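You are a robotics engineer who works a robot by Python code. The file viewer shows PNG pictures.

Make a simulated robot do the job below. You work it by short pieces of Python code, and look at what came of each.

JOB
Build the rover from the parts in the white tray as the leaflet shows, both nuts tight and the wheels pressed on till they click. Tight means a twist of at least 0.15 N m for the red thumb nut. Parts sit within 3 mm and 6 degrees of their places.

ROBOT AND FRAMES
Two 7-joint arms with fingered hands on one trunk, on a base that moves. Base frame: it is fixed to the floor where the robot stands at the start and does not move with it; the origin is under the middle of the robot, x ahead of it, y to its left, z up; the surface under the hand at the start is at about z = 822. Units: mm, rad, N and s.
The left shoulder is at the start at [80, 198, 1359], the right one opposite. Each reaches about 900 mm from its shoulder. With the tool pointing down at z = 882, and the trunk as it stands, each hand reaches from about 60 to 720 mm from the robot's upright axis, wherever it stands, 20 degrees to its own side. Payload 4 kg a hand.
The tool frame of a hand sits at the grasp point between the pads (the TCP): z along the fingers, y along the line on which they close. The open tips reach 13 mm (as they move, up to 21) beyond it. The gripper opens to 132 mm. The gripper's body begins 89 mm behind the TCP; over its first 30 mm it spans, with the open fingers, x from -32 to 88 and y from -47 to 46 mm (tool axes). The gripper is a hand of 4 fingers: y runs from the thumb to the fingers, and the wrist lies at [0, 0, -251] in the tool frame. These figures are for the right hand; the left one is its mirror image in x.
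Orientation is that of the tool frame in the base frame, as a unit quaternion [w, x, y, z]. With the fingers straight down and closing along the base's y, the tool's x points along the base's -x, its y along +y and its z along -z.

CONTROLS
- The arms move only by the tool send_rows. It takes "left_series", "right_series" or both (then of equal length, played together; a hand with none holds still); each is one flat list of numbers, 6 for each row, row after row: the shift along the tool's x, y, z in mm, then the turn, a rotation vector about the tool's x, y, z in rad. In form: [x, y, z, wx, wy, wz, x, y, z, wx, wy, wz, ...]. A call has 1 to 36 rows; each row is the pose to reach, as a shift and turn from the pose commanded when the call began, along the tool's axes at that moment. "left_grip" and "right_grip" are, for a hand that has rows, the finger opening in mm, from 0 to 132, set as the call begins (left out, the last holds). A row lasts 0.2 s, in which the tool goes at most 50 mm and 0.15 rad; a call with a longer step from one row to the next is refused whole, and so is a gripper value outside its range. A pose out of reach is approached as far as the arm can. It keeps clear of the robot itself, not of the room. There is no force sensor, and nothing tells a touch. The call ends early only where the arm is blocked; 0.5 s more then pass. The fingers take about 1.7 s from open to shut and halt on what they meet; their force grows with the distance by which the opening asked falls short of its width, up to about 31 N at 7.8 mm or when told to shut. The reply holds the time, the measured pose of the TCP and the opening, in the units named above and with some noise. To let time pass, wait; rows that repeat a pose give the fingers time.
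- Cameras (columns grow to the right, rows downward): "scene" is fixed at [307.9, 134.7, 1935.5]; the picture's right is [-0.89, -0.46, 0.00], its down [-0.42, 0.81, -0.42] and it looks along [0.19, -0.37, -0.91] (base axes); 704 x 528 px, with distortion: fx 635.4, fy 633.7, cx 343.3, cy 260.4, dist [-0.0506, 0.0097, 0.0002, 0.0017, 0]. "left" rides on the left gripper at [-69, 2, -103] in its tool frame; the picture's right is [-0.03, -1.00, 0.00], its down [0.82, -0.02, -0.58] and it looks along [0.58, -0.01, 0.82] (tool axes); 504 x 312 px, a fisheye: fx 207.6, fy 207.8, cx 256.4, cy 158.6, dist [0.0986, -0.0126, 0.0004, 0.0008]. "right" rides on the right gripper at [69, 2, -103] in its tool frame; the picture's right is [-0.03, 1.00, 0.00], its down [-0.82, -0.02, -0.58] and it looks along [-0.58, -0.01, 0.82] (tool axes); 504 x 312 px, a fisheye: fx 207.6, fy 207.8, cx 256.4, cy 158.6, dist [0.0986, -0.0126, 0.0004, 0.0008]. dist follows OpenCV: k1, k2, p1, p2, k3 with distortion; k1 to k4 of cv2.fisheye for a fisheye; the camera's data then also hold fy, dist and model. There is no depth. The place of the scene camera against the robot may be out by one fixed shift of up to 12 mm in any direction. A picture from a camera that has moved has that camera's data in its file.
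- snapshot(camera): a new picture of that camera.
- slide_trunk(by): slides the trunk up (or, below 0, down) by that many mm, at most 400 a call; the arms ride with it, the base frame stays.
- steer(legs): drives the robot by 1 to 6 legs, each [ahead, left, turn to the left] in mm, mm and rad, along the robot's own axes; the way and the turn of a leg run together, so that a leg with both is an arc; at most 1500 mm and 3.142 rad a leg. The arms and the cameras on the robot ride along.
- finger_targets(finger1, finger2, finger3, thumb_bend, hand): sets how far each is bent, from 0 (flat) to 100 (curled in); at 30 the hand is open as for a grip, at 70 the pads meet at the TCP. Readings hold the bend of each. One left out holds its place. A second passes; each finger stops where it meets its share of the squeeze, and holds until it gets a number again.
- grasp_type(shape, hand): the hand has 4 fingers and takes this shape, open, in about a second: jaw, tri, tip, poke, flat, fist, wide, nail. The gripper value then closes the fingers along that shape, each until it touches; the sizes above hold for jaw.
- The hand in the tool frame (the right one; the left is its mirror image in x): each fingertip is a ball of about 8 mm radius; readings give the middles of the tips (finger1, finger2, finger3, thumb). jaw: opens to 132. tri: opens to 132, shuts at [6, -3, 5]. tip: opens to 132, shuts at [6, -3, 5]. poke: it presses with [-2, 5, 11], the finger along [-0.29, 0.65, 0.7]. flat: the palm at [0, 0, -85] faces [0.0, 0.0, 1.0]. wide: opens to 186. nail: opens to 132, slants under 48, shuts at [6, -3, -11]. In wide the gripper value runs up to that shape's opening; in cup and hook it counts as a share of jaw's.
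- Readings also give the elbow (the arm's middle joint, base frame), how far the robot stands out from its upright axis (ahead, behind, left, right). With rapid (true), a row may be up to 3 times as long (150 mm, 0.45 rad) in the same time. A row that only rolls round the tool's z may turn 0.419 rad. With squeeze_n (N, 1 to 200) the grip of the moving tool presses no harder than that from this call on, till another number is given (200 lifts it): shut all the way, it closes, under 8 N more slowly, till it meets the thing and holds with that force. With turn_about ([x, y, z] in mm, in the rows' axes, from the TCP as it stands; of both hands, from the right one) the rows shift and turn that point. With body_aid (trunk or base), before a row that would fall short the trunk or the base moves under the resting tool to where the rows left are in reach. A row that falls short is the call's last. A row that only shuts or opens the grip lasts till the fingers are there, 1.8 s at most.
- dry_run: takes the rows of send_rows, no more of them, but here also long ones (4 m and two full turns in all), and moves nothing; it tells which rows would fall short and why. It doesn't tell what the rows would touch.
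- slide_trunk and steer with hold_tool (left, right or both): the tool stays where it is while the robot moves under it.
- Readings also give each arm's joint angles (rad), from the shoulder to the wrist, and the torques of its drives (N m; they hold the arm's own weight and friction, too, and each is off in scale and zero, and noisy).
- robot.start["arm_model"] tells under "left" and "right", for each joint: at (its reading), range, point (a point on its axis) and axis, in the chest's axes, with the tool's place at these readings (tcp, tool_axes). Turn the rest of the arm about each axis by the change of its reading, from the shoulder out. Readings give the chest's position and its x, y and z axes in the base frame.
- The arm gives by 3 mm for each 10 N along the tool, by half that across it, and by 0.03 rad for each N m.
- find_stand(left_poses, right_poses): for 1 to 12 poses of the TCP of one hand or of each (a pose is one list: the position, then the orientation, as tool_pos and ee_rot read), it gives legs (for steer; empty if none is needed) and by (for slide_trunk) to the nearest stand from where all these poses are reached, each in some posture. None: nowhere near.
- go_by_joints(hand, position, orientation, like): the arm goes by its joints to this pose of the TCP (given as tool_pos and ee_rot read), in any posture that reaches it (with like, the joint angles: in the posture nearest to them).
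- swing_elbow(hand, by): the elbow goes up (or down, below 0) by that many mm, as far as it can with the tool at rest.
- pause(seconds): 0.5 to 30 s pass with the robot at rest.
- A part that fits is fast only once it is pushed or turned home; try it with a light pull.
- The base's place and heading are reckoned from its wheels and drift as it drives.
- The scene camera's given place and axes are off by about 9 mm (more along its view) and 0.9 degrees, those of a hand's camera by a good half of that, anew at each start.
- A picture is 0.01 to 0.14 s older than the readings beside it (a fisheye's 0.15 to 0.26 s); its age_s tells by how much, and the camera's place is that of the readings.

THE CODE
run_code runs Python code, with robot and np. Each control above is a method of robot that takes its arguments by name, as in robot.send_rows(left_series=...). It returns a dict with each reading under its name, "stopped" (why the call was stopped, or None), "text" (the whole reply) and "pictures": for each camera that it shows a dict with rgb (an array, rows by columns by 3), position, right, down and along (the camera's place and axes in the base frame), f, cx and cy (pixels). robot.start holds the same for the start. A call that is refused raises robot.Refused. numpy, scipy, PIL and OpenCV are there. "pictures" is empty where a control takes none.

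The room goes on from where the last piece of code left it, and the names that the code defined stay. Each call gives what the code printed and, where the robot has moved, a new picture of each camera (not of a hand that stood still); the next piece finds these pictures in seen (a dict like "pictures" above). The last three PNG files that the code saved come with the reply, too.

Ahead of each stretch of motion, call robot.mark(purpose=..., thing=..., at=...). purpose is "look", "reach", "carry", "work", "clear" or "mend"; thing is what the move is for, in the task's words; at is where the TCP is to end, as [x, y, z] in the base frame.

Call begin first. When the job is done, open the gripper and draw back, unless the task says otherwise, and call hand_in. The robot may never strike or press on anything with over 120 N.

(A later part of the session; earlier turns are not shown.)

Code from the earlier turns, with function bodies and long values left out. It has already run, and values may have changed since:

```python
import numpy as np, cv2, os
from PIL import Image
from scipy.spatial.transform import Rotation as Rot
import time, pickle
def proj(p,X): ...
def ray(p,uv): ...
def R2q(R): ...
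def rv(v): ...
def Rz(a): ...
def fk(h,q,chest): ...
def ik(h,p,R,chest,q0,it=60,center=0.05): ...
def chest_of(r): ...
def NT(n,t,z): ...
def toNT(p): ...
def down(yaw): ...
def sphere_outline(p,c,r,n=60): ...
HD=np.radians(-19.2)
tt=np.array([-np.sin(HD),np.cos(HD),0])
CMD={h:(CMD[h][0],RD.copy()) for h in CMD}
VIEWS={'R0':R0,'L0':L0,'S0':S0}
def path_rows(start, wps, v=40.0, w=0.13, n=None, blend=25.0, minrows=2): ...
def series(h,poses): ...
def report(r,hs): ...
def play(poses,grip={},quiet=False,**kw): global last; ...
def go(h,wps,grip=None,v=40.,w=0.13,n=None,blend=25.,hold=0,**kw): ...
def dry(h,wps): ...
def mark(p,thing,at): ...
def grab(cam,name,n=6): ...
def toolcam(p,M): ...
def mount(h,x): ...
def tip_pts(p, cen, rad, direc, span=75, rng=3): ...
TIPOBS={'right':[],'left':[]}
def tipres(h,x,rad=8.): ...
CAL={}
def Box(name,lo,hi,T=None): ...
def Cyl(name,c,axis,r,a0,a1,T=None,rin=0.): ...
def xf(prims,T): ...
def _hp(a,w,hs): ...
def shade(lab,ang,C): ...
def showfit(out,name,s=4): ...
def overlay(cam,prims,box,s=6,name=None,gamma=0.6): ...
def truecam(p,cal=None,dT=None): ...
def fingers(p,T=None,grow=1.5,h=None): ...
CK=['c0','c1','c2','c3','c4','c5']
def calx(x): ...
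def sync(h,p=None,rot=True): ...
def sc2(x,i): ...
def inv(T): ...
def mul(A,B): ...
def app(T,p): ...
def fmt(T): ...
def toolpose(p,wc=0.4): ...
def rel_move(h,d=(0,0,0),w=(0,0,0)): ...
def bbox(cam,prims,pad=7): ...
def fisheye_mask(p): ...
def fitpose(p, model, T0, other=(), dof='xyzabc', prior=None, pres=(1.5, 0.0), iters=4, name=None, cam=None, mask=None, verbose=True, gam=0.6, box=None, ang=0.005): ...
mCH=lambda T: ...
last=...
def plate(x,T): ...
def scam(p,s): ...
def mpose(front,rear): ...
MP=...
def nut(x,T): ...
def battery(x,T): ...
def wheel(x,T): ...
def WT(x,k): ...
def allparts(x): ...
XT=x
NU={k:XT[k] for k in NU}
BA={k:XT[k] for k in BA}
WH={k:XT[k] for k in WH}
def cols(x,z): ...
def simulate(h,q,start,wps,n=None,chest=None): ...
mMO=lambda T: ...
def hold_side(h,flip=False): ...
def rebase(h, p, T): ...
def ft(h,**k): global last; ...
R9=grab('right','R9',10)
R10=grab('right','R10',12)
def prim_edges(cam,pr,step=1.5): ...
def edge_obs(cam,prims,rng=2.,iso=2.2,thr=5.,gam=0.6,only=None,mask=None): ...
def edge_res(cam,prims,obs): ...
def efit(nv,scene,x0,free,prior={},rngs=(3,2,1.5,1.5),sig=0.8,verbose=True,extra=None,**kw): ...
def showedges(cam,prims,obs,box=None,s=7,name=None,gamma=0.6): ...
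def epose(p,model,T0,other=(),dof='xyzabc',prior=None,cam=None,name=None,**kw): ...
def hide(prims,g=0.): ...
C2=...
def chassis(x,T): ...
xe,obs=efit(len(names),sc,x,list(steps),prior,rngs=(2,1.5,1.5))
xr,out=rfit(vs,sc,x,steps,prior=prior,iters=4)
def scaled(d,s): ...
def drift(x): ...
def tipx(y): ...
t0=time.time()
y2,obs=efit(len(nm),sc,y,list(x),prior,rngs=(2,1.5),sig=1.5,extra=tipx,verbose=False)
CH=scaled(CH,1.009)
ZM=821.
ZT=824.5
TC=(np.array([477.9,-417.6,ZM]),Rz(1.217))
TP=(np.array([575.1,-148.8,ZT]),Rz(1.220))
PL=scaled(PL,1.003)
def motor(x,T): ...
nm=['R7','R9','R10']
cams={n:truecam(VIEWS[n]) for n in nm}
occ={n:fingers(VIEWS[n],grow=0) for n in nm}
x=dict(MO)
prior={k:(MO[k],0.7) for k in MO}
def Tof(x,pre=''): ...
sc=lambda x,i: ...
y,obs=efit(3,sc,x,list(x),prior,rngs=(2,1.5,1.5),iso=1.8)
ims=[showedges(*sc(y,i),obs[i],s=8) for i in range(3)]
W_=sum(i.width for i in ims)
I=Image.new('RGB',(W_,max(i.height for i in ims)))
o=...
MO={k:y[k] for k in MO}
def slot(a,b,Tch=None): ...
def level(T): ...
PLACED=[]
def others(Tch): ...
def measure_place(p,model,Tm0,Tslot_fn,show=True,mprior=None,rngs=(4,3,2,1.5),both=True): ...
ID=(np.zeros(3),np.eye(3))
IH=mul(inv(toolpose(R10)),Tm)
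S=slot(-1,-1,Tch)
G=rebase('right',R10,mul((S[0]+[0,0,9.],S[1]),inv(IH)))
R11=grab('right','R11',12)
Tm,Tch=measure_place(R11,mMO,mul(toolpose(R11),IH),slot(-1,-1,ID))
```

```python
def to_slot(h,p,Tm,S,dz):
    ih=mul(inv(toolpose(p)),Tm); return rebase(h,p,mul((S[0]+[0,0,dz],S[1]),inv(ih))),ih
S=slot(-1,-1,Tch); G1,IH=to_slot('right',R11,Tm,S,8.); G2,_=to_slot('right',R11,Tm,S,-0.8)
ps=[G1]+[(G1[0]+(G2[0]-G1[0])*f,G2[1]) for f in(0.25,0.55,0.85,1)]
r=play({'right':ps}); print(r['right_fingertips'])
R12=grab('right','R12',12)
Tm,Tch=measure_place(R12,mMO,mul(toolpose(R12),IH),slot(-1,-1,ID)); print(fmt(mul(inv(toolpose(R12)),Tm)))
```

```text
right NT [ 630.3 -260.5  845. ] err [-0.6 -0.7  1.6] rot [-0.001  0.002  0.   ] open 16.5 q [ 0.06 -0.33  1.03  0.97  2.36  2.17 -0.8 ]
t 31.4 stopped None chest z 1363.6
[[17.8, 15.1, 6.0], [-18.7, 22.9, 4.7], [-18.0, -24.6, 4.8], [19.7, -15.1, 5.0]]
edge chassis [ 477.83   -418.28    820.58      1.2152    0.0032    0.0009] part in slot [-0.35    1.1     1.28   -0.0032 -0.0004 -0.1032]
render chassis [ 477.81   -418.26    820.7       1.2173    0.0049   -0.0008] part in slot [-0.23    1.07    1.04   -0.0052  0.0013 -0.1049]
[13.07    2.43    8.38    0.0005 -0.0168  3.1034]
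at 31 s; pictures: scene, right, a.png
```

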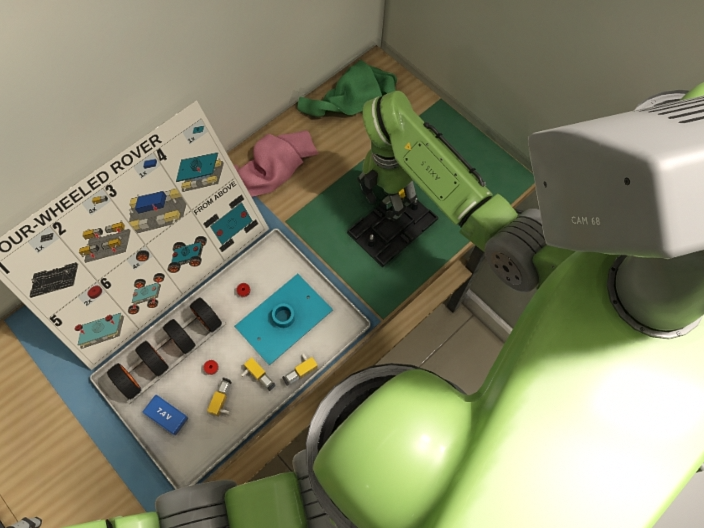

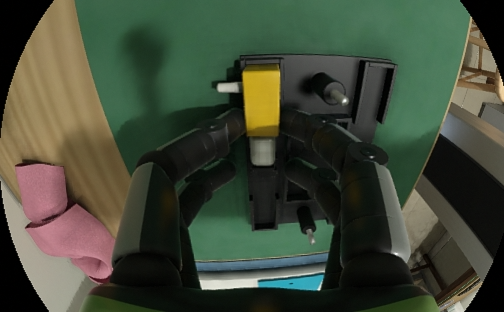

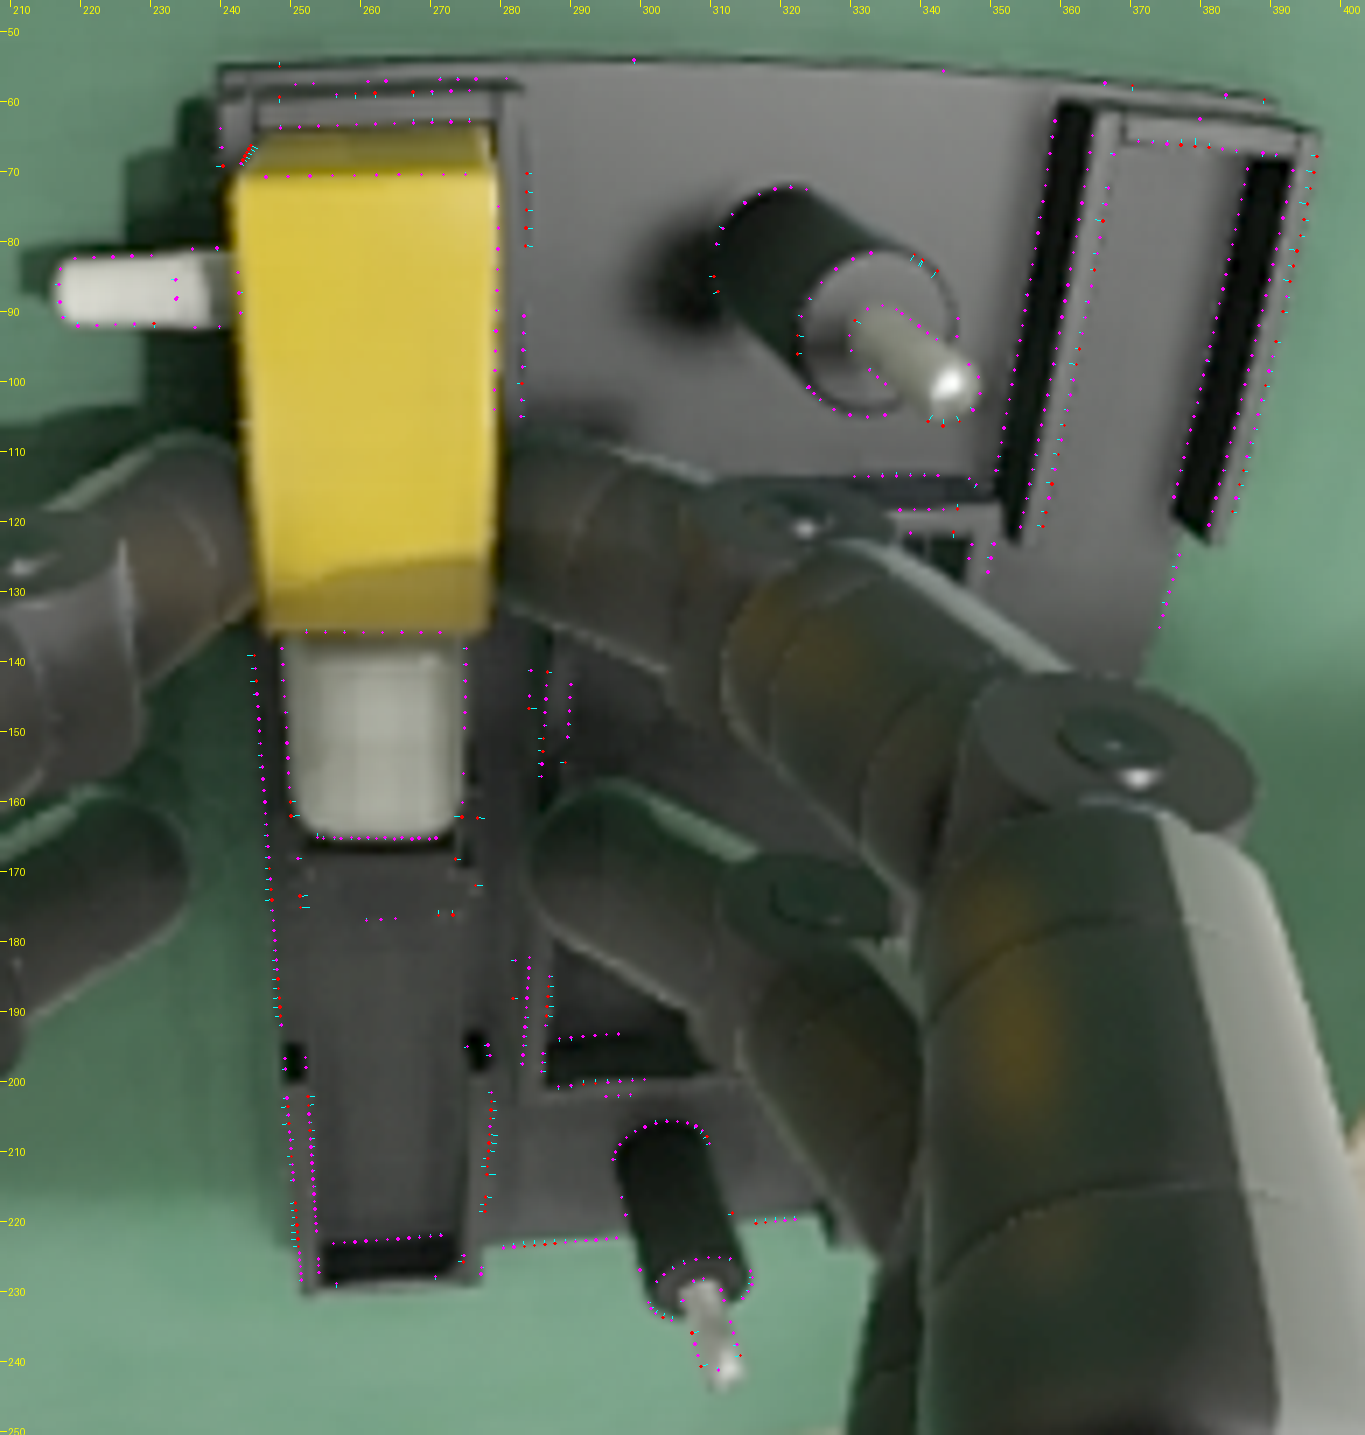

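```python
TC=level((np.r_[Tch[0][:2],ZM],Tch[1])); PLACED.append((mMO,slot(-1,-1,ID)))
P0,Ra=CMD['right']; mark('clear','motor',P0+[0,0,90])
r=play({'right':[(P0,Ra)]*2},{'right':30},quiet=True)
# left hand: end-to-end pinch with the camera-side pair
def hold_end(): 
    R=np.stack([[0,1,0],[1,0,0],[0,0,-1.]],1)
    return (np.array([-18.,0,5])-R@np.array([5.1,0,3.]),R)
GC=mul(MP['C'],inv(hold_end())); print(toNT(GC[0]),fmt(GC))
hovL=(GC[0]+[0,0,55],GC[1])
dry('left',[(NT(520,350,1000),down(HD-0.6)),hovL,GC])
r=go('right',[(P0+[0,0,45],Ra),(NT(610,-250,935),down(HD+np.pi/2))],v=30)
R13=grab('right','R13',10)
Tm,Tch=measure_place(R13,mMO,slot(-1,-1),slot(-1,-1,ID))
```

```text
[538.04707412 169.82891338 843.21850155] [563.97   -16.56   843.22     1.2604   0.      -3.1416]
left hand would fall short: row 1, 2 (row 1: the arm would meet the robot's body; short by 9.0 mm and 0.035 rad; another posture of the arm reaches the last pose; with body_aid the robot looks for a place from which the rows are in reach)
left fingertips at the last pose, as now bent (base frame): [[628.0, -57.0, 839.0], [639.0, -23.0, 839.0], [498.0, 22.0, 839.0], [487.0, -12.0, 839.0]]
right NT [ 609.8 -251.7  935.6] err [-0.2 -1.7  0.6] rot [-0.004  0.002 -0.   ] open 29.7 q [ 0.04 -0.58  1.34  1.13  2.21  2.43 -0.98]
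t 34.4 stopped None chest z 1362.8
edge chassis [ 477.75   -417.67    820.42      1.2536   -0.0025   -0.0004] part in slot [ 3.13   -0.78    5.04   -0.0782 -0.2244 -0.0064]
render chassis [ 478.35   -418.16    820.98      1.2433   -0.0012   -0.0003] part in slot [ 2.49   -1.11    4.44   -0.0678 -0.2231 -0.0064]
at 34 s; pictures: scene, right, a.png
```

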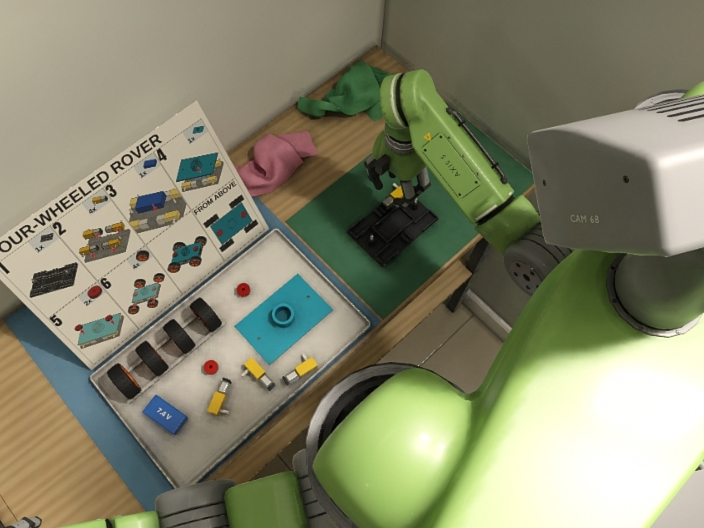

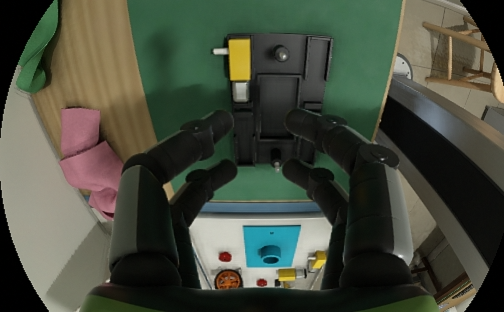

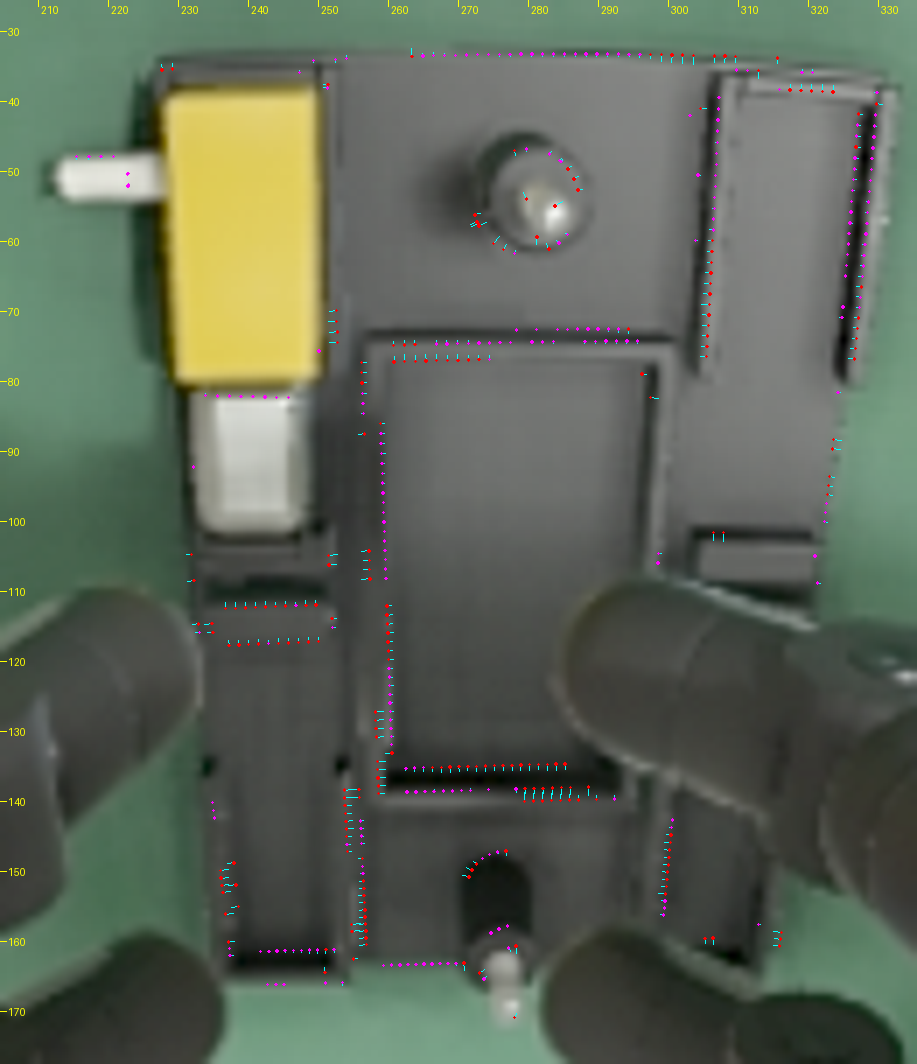

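```python
def assembly(T): return mCH(T)+sum([m(mul(T,t)) for m,t in PLACED],[])
def find_chassis(p,T0=None,occ=None,name=None,pres=(2.5,1.2,0),model=None,**kw):
    return fitpose(p,model or assembly,T0 or TC,fingers(p) if occ is None else occ,prior=dict(b=0.002,c=0.002),pres=pres,name=name,**kw)
Tch=find_chassis(R13,name='a.png'); print(fmt(Tch))
Tm=epose(R13,mMO,slot(-1,-1,Tch),fingers(R13),prior=dict(b=0.03,c=0.03),iso=1.8); print(fmt(mul(inv(slot(-1,-1,Tch)),Tm)))
def drypath(h,wps,start=None):
    ps=path_rows(start or CMD[h],wps if isinstance(wps,list) else [wps])
    if len(ps)>36: ps=[ps[int(i)] for i in np.linspace(0,len(ps)-1,36)]
    r=robot.dry_run(**{h+'_series':series(h,ps)}); print(len(ps),r['text'].split('\n')[0]); return r
for wp in([(NT(560,380,950),down(HD-0.6)),hovL,GC],[(NT(580,380,930),down(HD-0.6)),hovL,GC],[hovL,GC]):
    r=drypath('left',wp)
print({k:v for k,v in r.items() if k!='text'})
```

```text
rms [8.8] laststep 0.20 x=-0.1756±0.021  y=-0.5696±0.021  z=1.737±0.046  a=-0.003025±0.00031  b=0.006198±0.00066  c=-0.001325±0.00056
[ 478.29   -418.63    822.74      1.2132   -0.0013    0.0062]
edge rms [(85, 0.18)] x=-0.2892±0.35  y=0.5147±0.32  z=-1.074±1.2  a=-0.009151±0.0076  b=0.007966±0.025  c=-0.004879±0.022
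[-0.29    0.51   -1.07   -0.0092 -0.0048  0.008 ]
18 every row is in reach
18 every row is in reach
18 every row is in reach
{'stopped': None, 'every row is in reach': '', 'left fingertips at the last pose, as now bent (base frame)': [[628.0, -57.0, 839.0], [639.0, -23.0, 839.0], [498.0, 22.0, 839.0], [487.0, -12.0, 839.0]], 'pictures': {}}
at 34 s; pictures: scene, a.png
```

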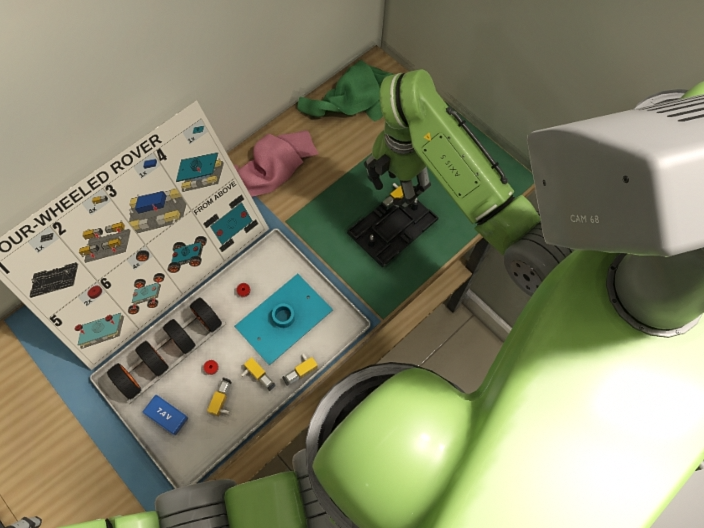

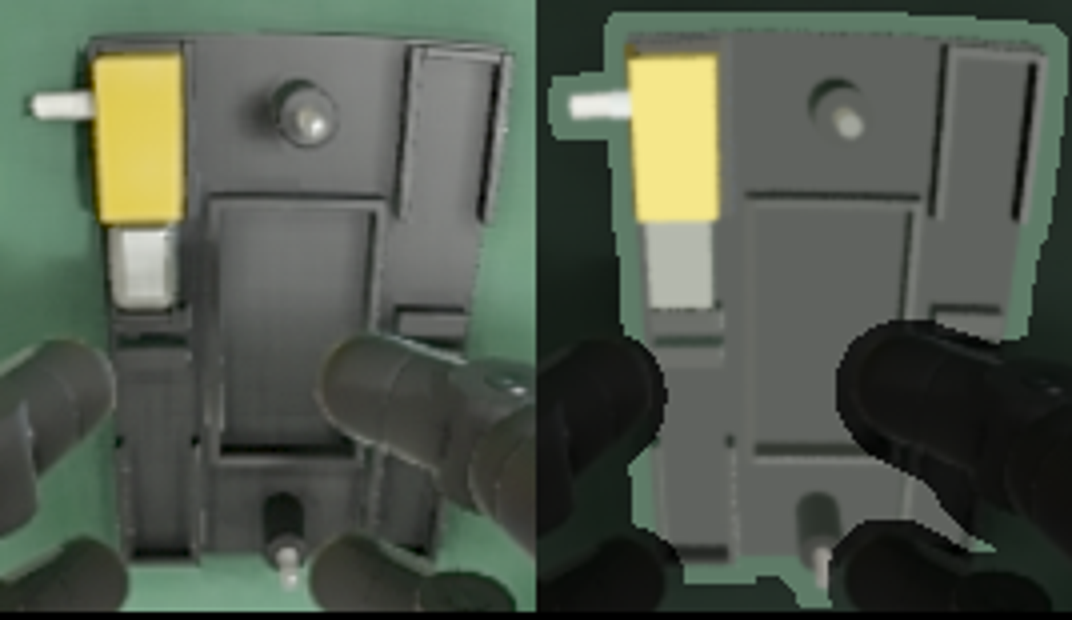

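```python
mark('reach','motor',GC[0])
r=go('left',hovL,grip=80); print(r['left_fingertips'])
L14=grab('left','L14',12); c=truecam(L14)
def trayparts(skip=''):
    o=plate(PL,TP) if 'P' not in skip else []
    for k in'BCD': 
        if k not in skip: o+=mMO(MP[k])
    for k in('N1','N2'):
        if k not in skip: o+=nut(NU,(np.array([XT[k+'x'],XT[k+'y'],ZT]),np.eye(3)))
    if 'E' not in skip: o+=battery(BA,(np.array([XT['Ex'],XT['Ey'],ZT]),Rz(XT['Ea'])))
    for k in('W1','W2','W3','W4'):
        if k not in skip: o+=wheel(WH,WT(XT,k))
    return o
overlay(c,trayparts()+fingers(L14,grow=0),(20,0,490,260),3.2,'a.png',gamma=0.9)
```

```text
left NT [537.7 168.9 897.1] err [-0.4 -0.9 -1.1] rot [-0.001  0.002 -0.001] open 78.4 q [ 0.04 -0.56  0.77  1.77  1.06 -2.6   1.06]
t 38.9 stopped None chest z 1362.4
[[-17.9, 49.3, 4.8], [17.5, 47.7, 4.8], [18.5, -47.8, 4.6], [-17.9, -47.5, 4.6]]
at 39 s; pictures: scene, left, a.png
```

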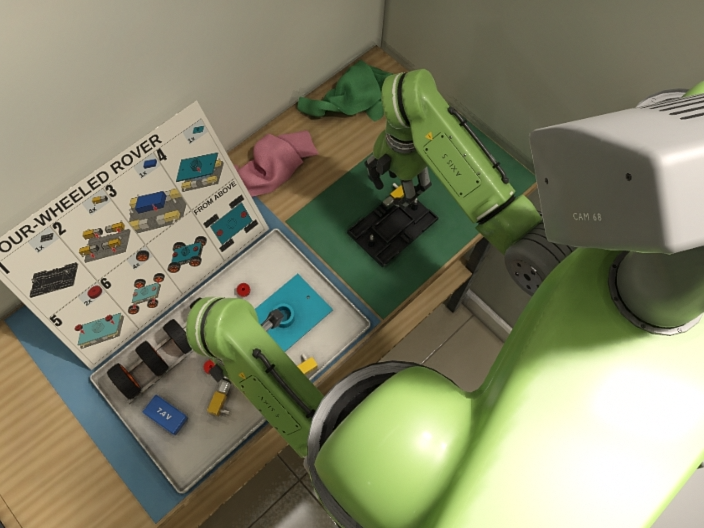

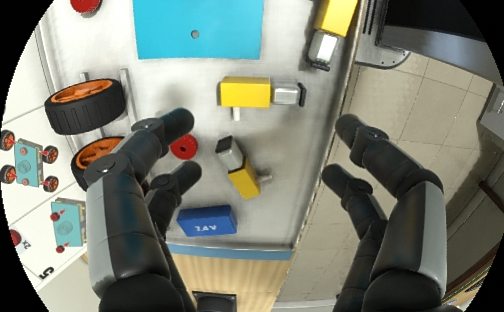

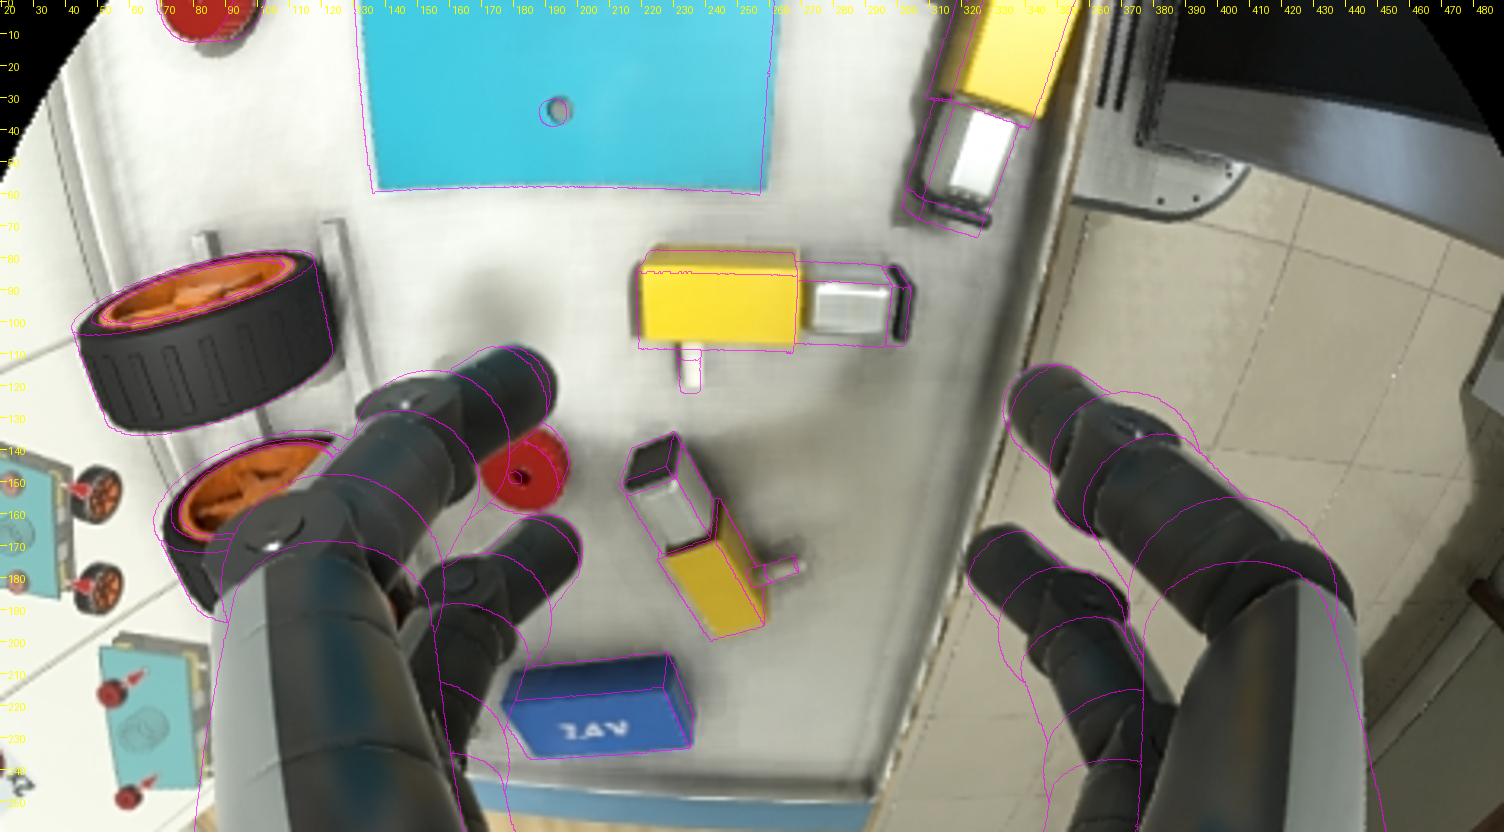

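```python
def add_tips(h,p,which=(0,1,2,3),span=70):
    q=toolcam(p,mount(h,CAL[h])); tips=np.array(p['r'][h+'_fingertips']); ym=np.abs(tips[:,1]).mean()
    for i in which:
        t=np.array([18*np.sign(tips[i,0]),ym*np.sign(tips[i,1]),5.]); dj=np.array([t[0],np.sign(t[1])*np.interp(ym,[8,33,74],[26,45,69]),-13.])
        c=proj(q,t); d=c-proj(q,dj); rad=np.linalg.norm(proj(q,sphere_outline(q,t,8.1))-c,axis=1).mean()
        TIPOBS[h].append((p,tip_pts(p,c,rad,np.degrees(np.arctan2(d[1],d[0])),span,rng=2),t))
add_tips('left',L14)
x=dict(zip(CK,CAL['left'])); prior=dict(c0=(0,4),c1=(0,4),c2=(0,5),c3=(0,.01),c4=(0,.01),c5=(0,.01))
for k in'BCD': x[k+'x'],x[k+'y']=MP[k][0][:2]; x[k+'a']=fmt(MP[k])[3]
for k in('N1x','N1y','Ex','Ey','Ea'): x[k]=XT[k]
for k in list(x):
    if k[0]!='c': prior[k]=(x[k],0.02 if k[-1]=='a' else 1.)
x['zt']=ZT; prior['zt']=(ZT,0.5)
for k in list(BA)+['nr','nh']: x[k]=XT[k]; prior[k]=(XT[k],0.7)
x['ni']=NU['ni']
nm=['L14','L6']
for i in range(2):
    for j in range(6): x['d%d_%d'%(i,j)]=0.; prior['d%d_%d'%(i,j)]=(0,0.7 if j<3 else 0.002)
def sc(x,i):
    p=VIEWS[nm[i]]; dT=np.array([x['d%d_%d'%(i,j)] for j in range(6)]); cam=truecam(p,calx(x),dT); P,R=toolpose(p)
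    pr=fingers(p,(P+dT[:3],rv(dT[3:])@R))+plate(PL,(np.r_[TP[0][:2],x['zt']],TP[1]))
    for k in'BCD': pr+=mMO((np.array([x[k+'x'],x[k+'y'],x['zt']+11]),Rz(x[k+'a'])))
    pr+=nut(x,(np.array([x['N1x'],x['N1y'],x['zt']]),np.eye(3)))+battery(x,(np.array([x['Ex'],x['Ey'],x['zt']]),Rz(x['Ea'])))
    return cam,pr
y,obs=efit(2,sc,x,[k for k in x if k!='ni'],prior,rngs=(3,2,1.5),sig=1.2,extra=lambda y:tipres('left',calx(y),8.2)/0.5/5)
print([round(float(np.mean(np.linalg.norm(np.cross(ray(toolcam(p,mount('left',calx(y))),uv),c-mount('left',calx(y))[0]),axis=1))-8.2),2) for p,uv,c in TIPOBS['left']])
showedges(*sc(y,0),obs[0],name='a.png',gamma=1); YL=y
```

```text
edge rms [(716, 0.35), (620, 0.24)] c0=2.594±0.51  c1=3.907±0.43  c2=4.761±0.46  c3=-0.0004427±0.0023  c4=-0.005012±0.0031  c5=-0.006117±0.0019  Bx=602.11±0.3  By=25.52±0.34  Ba=1.714±0.0085  Cx=553.78±0.22  Cy=-32.76±0.23  Ca=-0.328±0.0077  Dx=501.49±0.29  Dy=-65.58±0.31  Da=-2.099±0.01  N1x=643.48±0.49  N1y=-6.204±0.55  Ex=668.57±0.4  Ey=102.42±0.5  Ea=-0.1017±0.0097  zt=824.36±0.43  al=34.57±0.28  aw=17.81±0.21  ah=18.1±0.31  nr=12.79±0.4  nh=13.08±0.5  d0_0=1.258±0.34  d0_1=0.2942±0.37  d0_2=0.4541±0.53  d0_3=-0.0007623±0.0019  d0_4=-0.0002759±0.0019  d0_5=0.0004953±0.0016  d1_0=0.2875±0.63  d1_1=0.7348±0.61  d1_2=-0.1829±0.66  d1_3=-1.912e-05±0.0018  d1_4=0.0004007±0.0019  d1_5=-0.0002693±0.0016
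[-0.21, -0.2, 0.11, 0.03, -0.2, -0.23, 0.29, -0.18]
at 39 s; pictures: a.png
```

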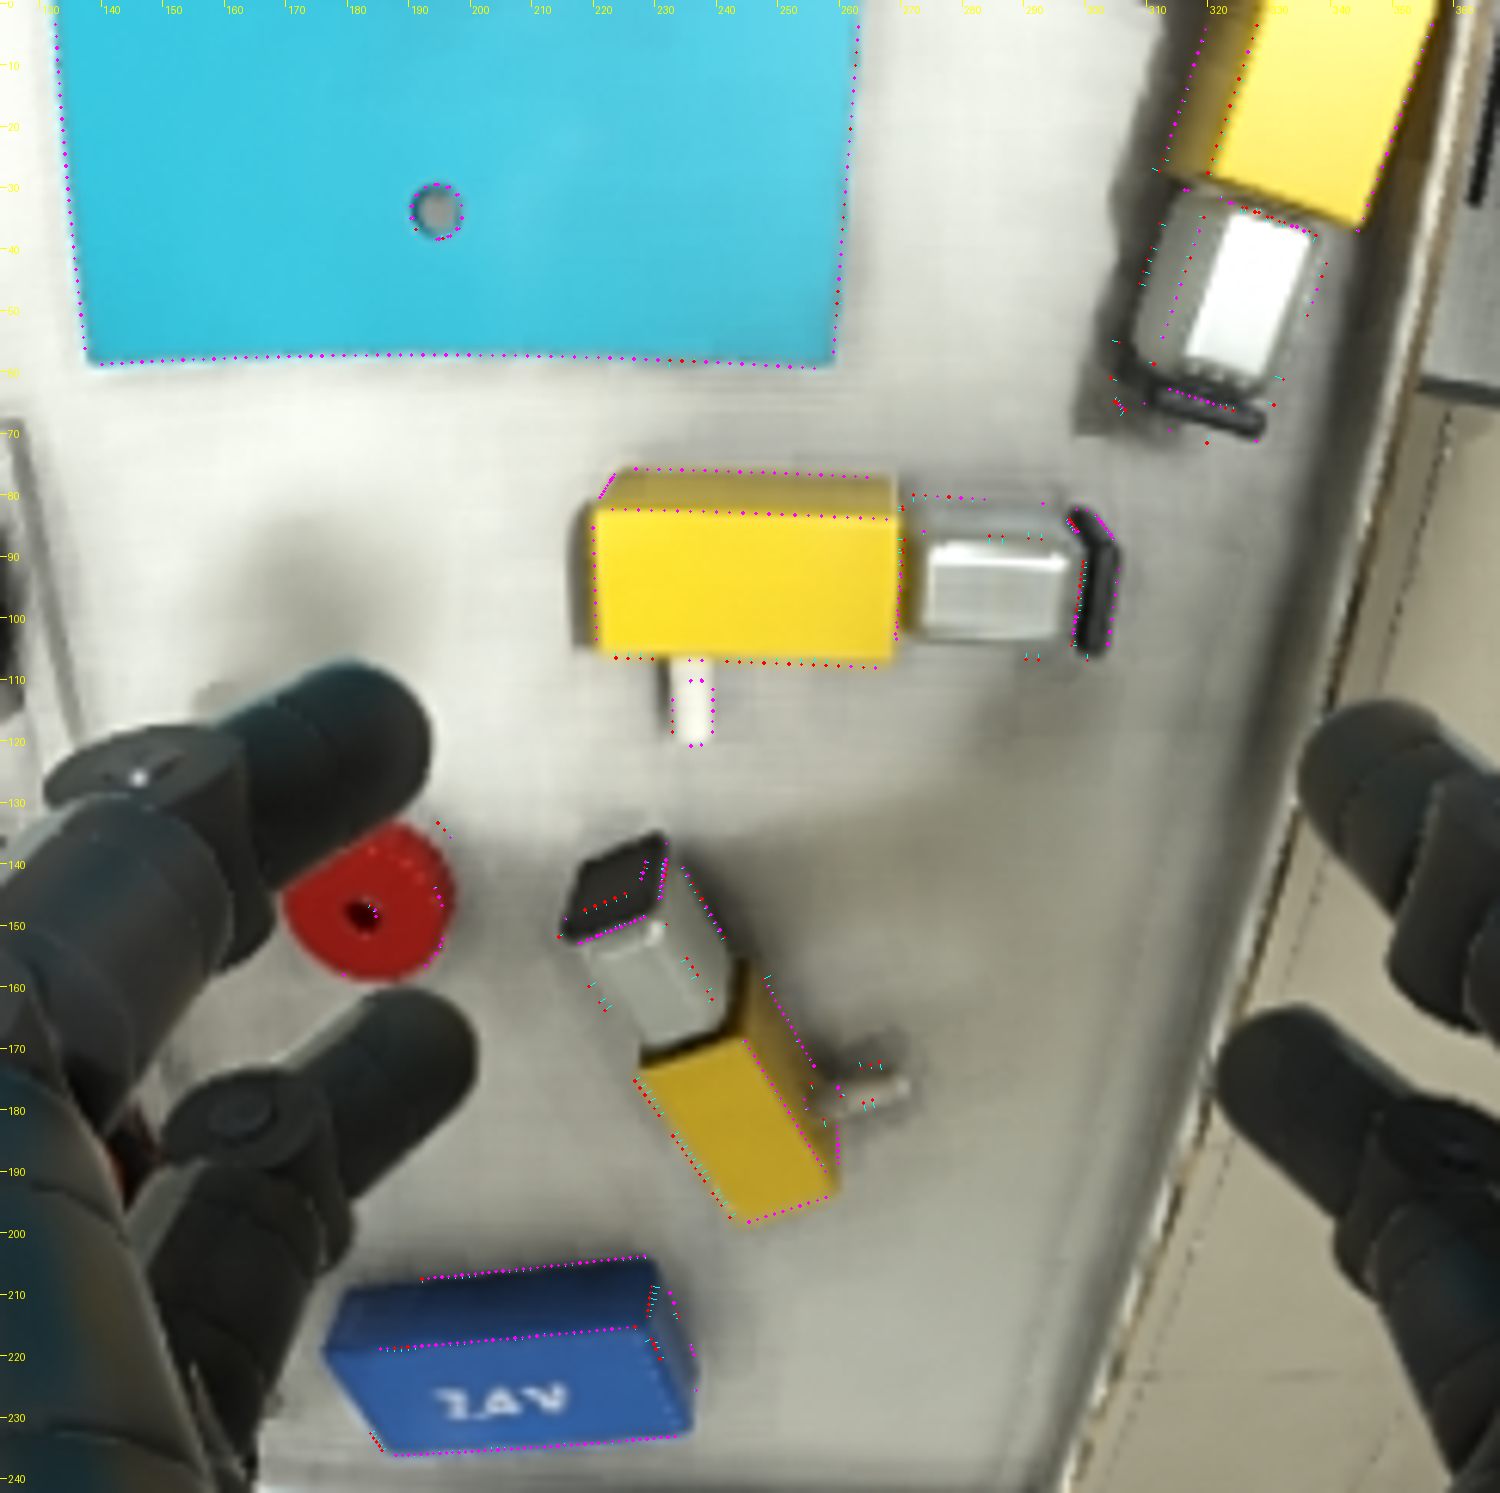

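```python
CAL['left']=calx(YL)
for k in'BCD': MP[k]=(np.array([YL[k+'x'],YL[k+'y'],ZT+11]),Rz(YL[k+'a']))
for k in('N1x','N1y','Ex','Ey','Ea'): XT[k]=YL[k]
Tm=epose(L14,mMO,MP['C'],fingers(L14),dof='xyza',prior=dict(z=0.7),iso=1.8); print(fmt(Tm),fmt(MP['C']))
G=rebase('left',L14,mul(Tm,inv(hold_end())))
r=go('left',[(G[0]+[0,0,25],G[1]),G],v=22)
r=play({'left':[G]*3},{'left':57}); print(r['left_fingertips'])
L15=grab('left','L15',10)
Tm=epose(L15,mMO,mul(toolpose(L15),hold_end()),fingers(L15,grow=0),iso=1.8,name='a.png',rngs=(4,3,2,1.5),prior=dict(b=0.05,c=0.05)); IL=mul(inv(toolpose(L15)),Tm); print(fmt(IL),fmt(hold_end()))
CHEST=chest_of(last)
for n_,z_ in((570,1000),(600,1000),(600,970)):
    HM=(NT(n_,-40,z_),cols([0,0,1],tt))
    HL=mul(HM,inv(hold_end())); HR=mul(HM,inv(hold_side('right',True)))
    P0,Ra=CMD['left']; wl=[(P0+[0,0,70],Ra),HL]
    qs,wst,mg=simulate('left',last['left_joint angles'],CMD['left'],wl); print('L',qs[-1].round(2),round(wst,1),mg.round(2)); drypath('left',wl)
    q,e,ea=ik('right',HR[0]-70*tt,HR[1],CHEST,[0.15,0.1,-0.1,1.72,2.31,-2.12,0.7],it=100); print('R',q.round(2),e)
    qs,wst,mg=simulate('right',q,(HR[0]-70*tt,HR[1]),[HR]); print(qs[-1].round(2),wst,fk('right',qs[-1],CHEST)[2][:,2].round())
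    Gp=mul(slot(1,-1),inv(hold_side('right',True)))
    qs,wst,mg=simulate('right',qs[-1],HR,[(Gp[0]+[0,0,70],Gp[1]),Gp]); print('place',qs[-1].round(2),round(wst,1),mg.round(2))
```

```text
edge rms [(172, 0.36)] x=-1.137±0.1  y=-0.6389±0.15  z=-0.6944±0.43  a=-0.001811±0.0055
[552.5    -33.     834.81    -0.3298   0.       0.    ] [553.78  -32.76  835.5    -0.328   0.      0.   ]
left NT [538.9 168.6 843.7] err [ 0.5 -0.8  0.2] rot [ 0.004 -0.002 -0.001] open 78.4 q [ 0.03 -0.47  0.55  1.77  0.86 -2.33  0.84]
t 40.2 stopped None chest z 1362.4
left NT [538.9 168.4 844.2] err [ 0.4 -1.   0.7] rot [ 0.002 -0.003 -0.001] open 54.8 q [ 0.03 -0.48  0.55  1.77  0.86 -2.33  0.84]
t 41.7 stopped None chest z 1362.4
[[-17.7, 37.3, 4.3], [18.5, 28.2, 4.3], [17.4, -27.6, 4.0], [-18.2, -38.5, 5.5]]
edge rms [(166, 0.36)] x=0.001354±0.084  y=0.6042±0.15  z=-1.722±0.37  a=-0.002162±0.0045  b=-0.006771±0.0067  c=-0.007724±0.0097
[-17.4     -5.1      9.72     1.5729   0.0077   3.1348] [-18.      -5.1      8.       1.5708   0.       3.1416]
L [ 0.18 -0.18  0.3   1.46  2.34 -2.17 -0.79] 0.0 [1.51 0.53 0.76 0.54 0.53 0.24 1.96]
20 every row is in reach
R [ 0.41  0.05 -0.1   1.61  2.65 -2.63  1.08] 0.006112031018113061
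[ 0.21 -0.04 -0.04  1.64  2.37 -2.23  0.79] 0.0016683992456978628 [1463. 1363. 1195. 1025.  988.  987.  987.]
place [-0.06 -0.07  0.33  1.6   0.9  -2.38  0.97] 0.0 [1.61 0.94 0.42 0.77 0.5  0.07 1.62]
L [ 0.17 -0.08  0.29  1.37  2.32 -2.15 -0.82] 0.0 [1.53 0.55 0.74 0.57 0.54 0.24 1.96]
20 every row is in reach
R [ 0.38  0.14 -0.1   1.51  2.59 -2.55  1.  ] 0.00545153031795523
[ 0.19  0.04 -0.04  1.55  2.35 -2.2   0.77] 0.0013214319500477844 [1463. 1363. 1195. 1027.  990.  987.  987.]
place [-0.06 -0.06  0.32  1.61  0.9  -2.39  0.97] 0.0 [1.62 0.96 0.42 0.82 0.52 0.07 1.63]
L [ 0.17 -0.03  0.23  1.29  2.3  -2.15 -0.91] 0.0 [1.53 0.56 0.68 0.57 0.56 0.24 1.96]
20 every row is in reach
R [ 0.38  0.17 -0.13  1.41  2.54 -2.54  0.88] 0.00635647101343674
[ 0.19  0.07 -0.06  1.44  2.33 -2.2   0.66] 0.0012886199034900347 [1463. 1363. 1195. 1028.  981.  957.  957.]
place [-0.06 -0.04  0.28  1.63  0.91 -2.4   0.98] 0.0 [1.62 0.98 0.39 0.84 0.54 0.08 1.66]
at 42 s; pictures: scene, left, a.png
```

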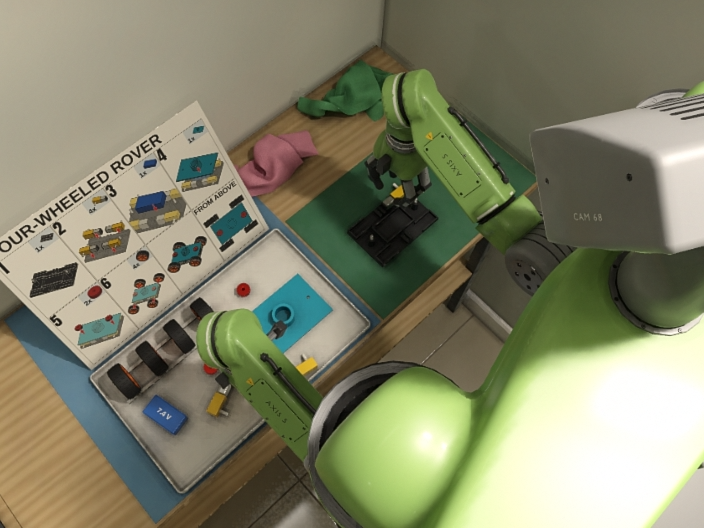

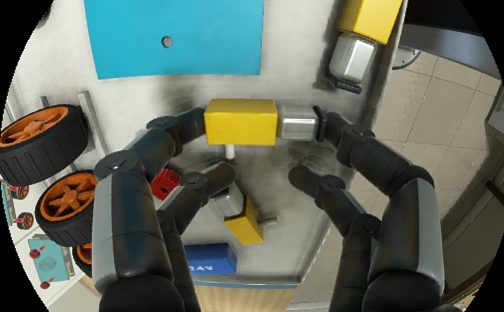

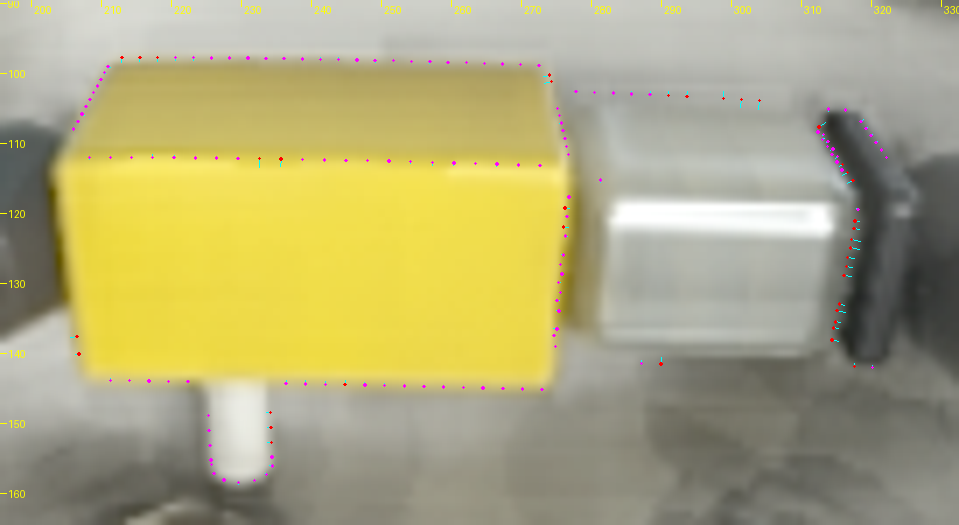

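```python
def hold_side(h,flip=False,u=4.,dz=6.):
    s=1 if h=='right' else -1
    R=np.diag([s,-s,-1.]) if not flip else np.diag([s,s,1.])
    return (np.array([s*18.,0,5])-R@np.array([u,0,dz*(-1 if flip else 1)]),R)
HM=(NT(590,-30,1010),cols([0,0,1],tt)); HR=mul(HM,inv(hold_side('right',True))); PRE=(HR[0]-55*tt,HR[1])
qT,e,ea=ik('right',PRE[0],PRE[1],CHEST,[0.15,0.1,-0.1,1.72,2.31,-2.12,0.7],it=100); q0=np.array(last['right_joint angles']); print(q0,qT.round(2),e)
for f in np.linspace(0,1,11):
    P,R,pts,_=fk('right',q0+f*(qT-q0),CHEST); print(round(f,1),toNT(P).round(),toNT(R[:,2]).round(2),'wrist',toNT(pts[5]).round())
```

```text
[ 0.051 -0.581  1.337  1.136  2.22   2.421 -0.983] [ 0.32  0.07 -0.09  1.6   2.51 -2.44  0.96] 0.004714920330739286
0.0 [ 608. -254.  936.] [ 0.  0. -1.] wrist [ 607. -254. 1187.]
0.1 [ 669. -335.  928.] [ 0.24 -0.28 -0.93] wrist [ 609. -264. 1162.]
0.2 [ 736. -390.  954.] [ 0.5  -0.46 -0.73] wrist [ 611. -274. 1138.]
0.3 [ 797. -411. 1003.] [ 0.74 -0.51 -0.44] wrist [ 611. -284. 1115.]
0.4 [ 838. -396. 1062.] [ 0.9  -0.41 -0.12] wrist [ 611. -293. 1093.]
0.5 [ 853. -349. 1117.] [ 0.97 -0.18  0.17] wrist [ 610. -303. 1073.]
0.6 [ 837. -282. 1152.] [0.91 0.12 0.39] wrist [ 607. -312. 1054.]
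0.7 [ 793. -209. 1160.] [0.75 0.45 0.49] wrist [ 604. -322. 1037.]
0.8 [ 729. -146. 1134.] [0.51 0.73 0.45] wrist [ 600. -330. 1022.]
0.9 [ 657. -105. 1076.] [0.24 0.93 0.27] wrist [ 596. -339. 1008.]
1.0 [590. -96. 996.] [0. 1. 0.] wrist [ 590. -347.  996.]
at 42 s; pictures: none, as the robot has not moved
```

```python
mark('reach','motor',HR[0])
try:
    r=robot.go_by_joints(hand='right',position=[float(v) for v in PRE[0]],orientation=R2q(PRE[1]),like=[float(v) for v in qT]); last=r
    CMD['right']=PRE; report(r,['right']); print(r['text'])
except robot.Refused as e: print('refused',e)
```

```text
right NT [590.4 -97.1 996.1] err [ 0.4 -1.1  0.1] rot [-0.     0.003 -0.004] open 29.8 q [ 0.33 -0.21  0.48  1.26  2.5  -2.45  0.91]
t 47.6 stopped None chest z 1359.8
time: 47.6
left_tool_pos: [564.0, -18.2, 843.7]
left_ee_rot: [0.0, 0.814, 0.581, 0.002]
left_opening: 56.5
left_shape: jaw
left_bend: [52.0, 55.0, 55.0, 52.0]
left_fingertips: [[-18.4, 37.3, 6.0], [18.8, 32.1, 5.7], [18.2, -32.6, 4.6], [-18.2, -38.5, 5.5]]
left_joint angles: [0.028, -0.48, 0.559, 1.77, 0.862, -2.339, 0.85]
left_joint torques: [-2.17, 4.15, 8.12, 6.67, 0.13, 0.63, 0.22]
left_elbow: [272.0, 76.1, 1047.0]
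right_tool_pos: [525.6, -285.9, 996.1]
right_ee_rot: [-0.409, 0.578, 0.408, 0.576]
right_opening: 29.8
right_shape: tip
right_bend: [61.0, 61.0, 61.0, 61.0]
right_fingertips: [[17.6, 23.1, 5.1], [-18.4, 23.0, 5.0], [-18.5, -22.7, 4.3], [18.6, -23.1, 4.7]]
right_joint angles: [0.328, -0.206, 0.482, 1.258, 2.501, -2.447, 0.908]
right_joint torques: [-0.05, 7.03, 9.09, 5.14, 1.11, 0.66, 0.14]
right_elbow: [204.1, -332.2, 1042.6]
trunk travel left (down, up): [-772.0, 68.0]
robot x, y, heading: [159.6, -90.5, -0.34]
stands out: [473.0, 275.0, 275.0, 366.0]
chest position: [159.6, -93.2, 1359.8]
chest axes: [[0.942, -0.3355, -0.0012], [0.3355, 0.942, 0.0001], [0.0011, -0.0005, 1.0]]
at 48 s; pictures: scene, right
```

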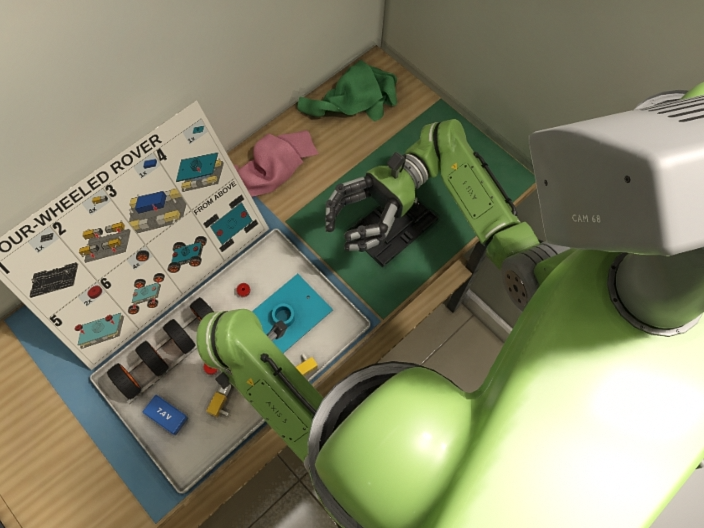

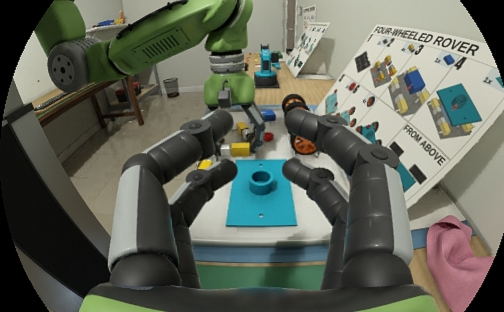

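```python
HL=mul(HM,inv(IL)); P0,Ra=CMD['left']
mark('carry','motor',HL[0])
wl=[(P0+[0,0,70],Ra),(HL[0]+40*tt,HL[1]),HL]; drypath('left',wl)
r=go('left',wl); print(r['left_fingertips'])
L16=grab('left','L16',8); R16=grab('right','R16',10)
Tl=epose(L16,mMO,mul(toolpose(L16),IL),fingers(L16,grow=0),iso=1.8,name='b.png',rngs=(4,3,2,1.5)); print('left says',fmt(mul(inv(HM),Tl)),fmt(mul(inv(toolpose(L16)),Tl)))
occ=fingers(R16,grow=0)+fingers(L16,grow=0)
Tr=epose(R16,mMO,Tl,occ,iso=1.8,rngs=(5,3,2,1.5),prior=dict(a=0.01,b=0.01,c=0.01,z=1.)); print('right says',fmt(mul(inv(HM),Tr)))
overlay(truecam(R16),mMO(Tr)+occ,(170,10,350,200),6,'a.png',gamma=0.8)
```

```text
21 every row is in reach
left NT [ 606.8  -21.7 1015.9] err [-0.6 -1.5  0.8] rot [ 0.005  0.001 -0.001] open 57.3 q [ 0.2  -0.16  0.36  1.42  2.35 -2.2  -0.74]
t 52.3 stopped None chest z 1359.8
[[-18.3, 37.4, 5.9], [18.0, 32.5, 5.3], [17.3, -33.2, 5.2], [-18.0, -39.8, 6.5]]
edge rms [(154, 0.47)] x=-0.2508±0.1  y=0.3633±0.16  z=-1.017±0.44  a=0.01153±0.0051  b=0.0007471±0.0078  c=0.03864±0.011
left says [ 0.34   -0.55   -2.31    0.0148  0.0433 -0.0004] [-17.04    -5.34    10.74     1.5616  -0.031    3.1357]
edge rms [(88, 0.43)] x=2.239±0.41  y=-1.59±0.18  z=1.217±0.8  a=-0.00727±0.0068  b=0.0004869±0.0098  c=-0.0001709±0.0092
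right says [ 2.65   -2.11   -1.19    0.0075  0.0431 -0.0002]
at 52 s; pictures: scene, left, b.png, a.png
```

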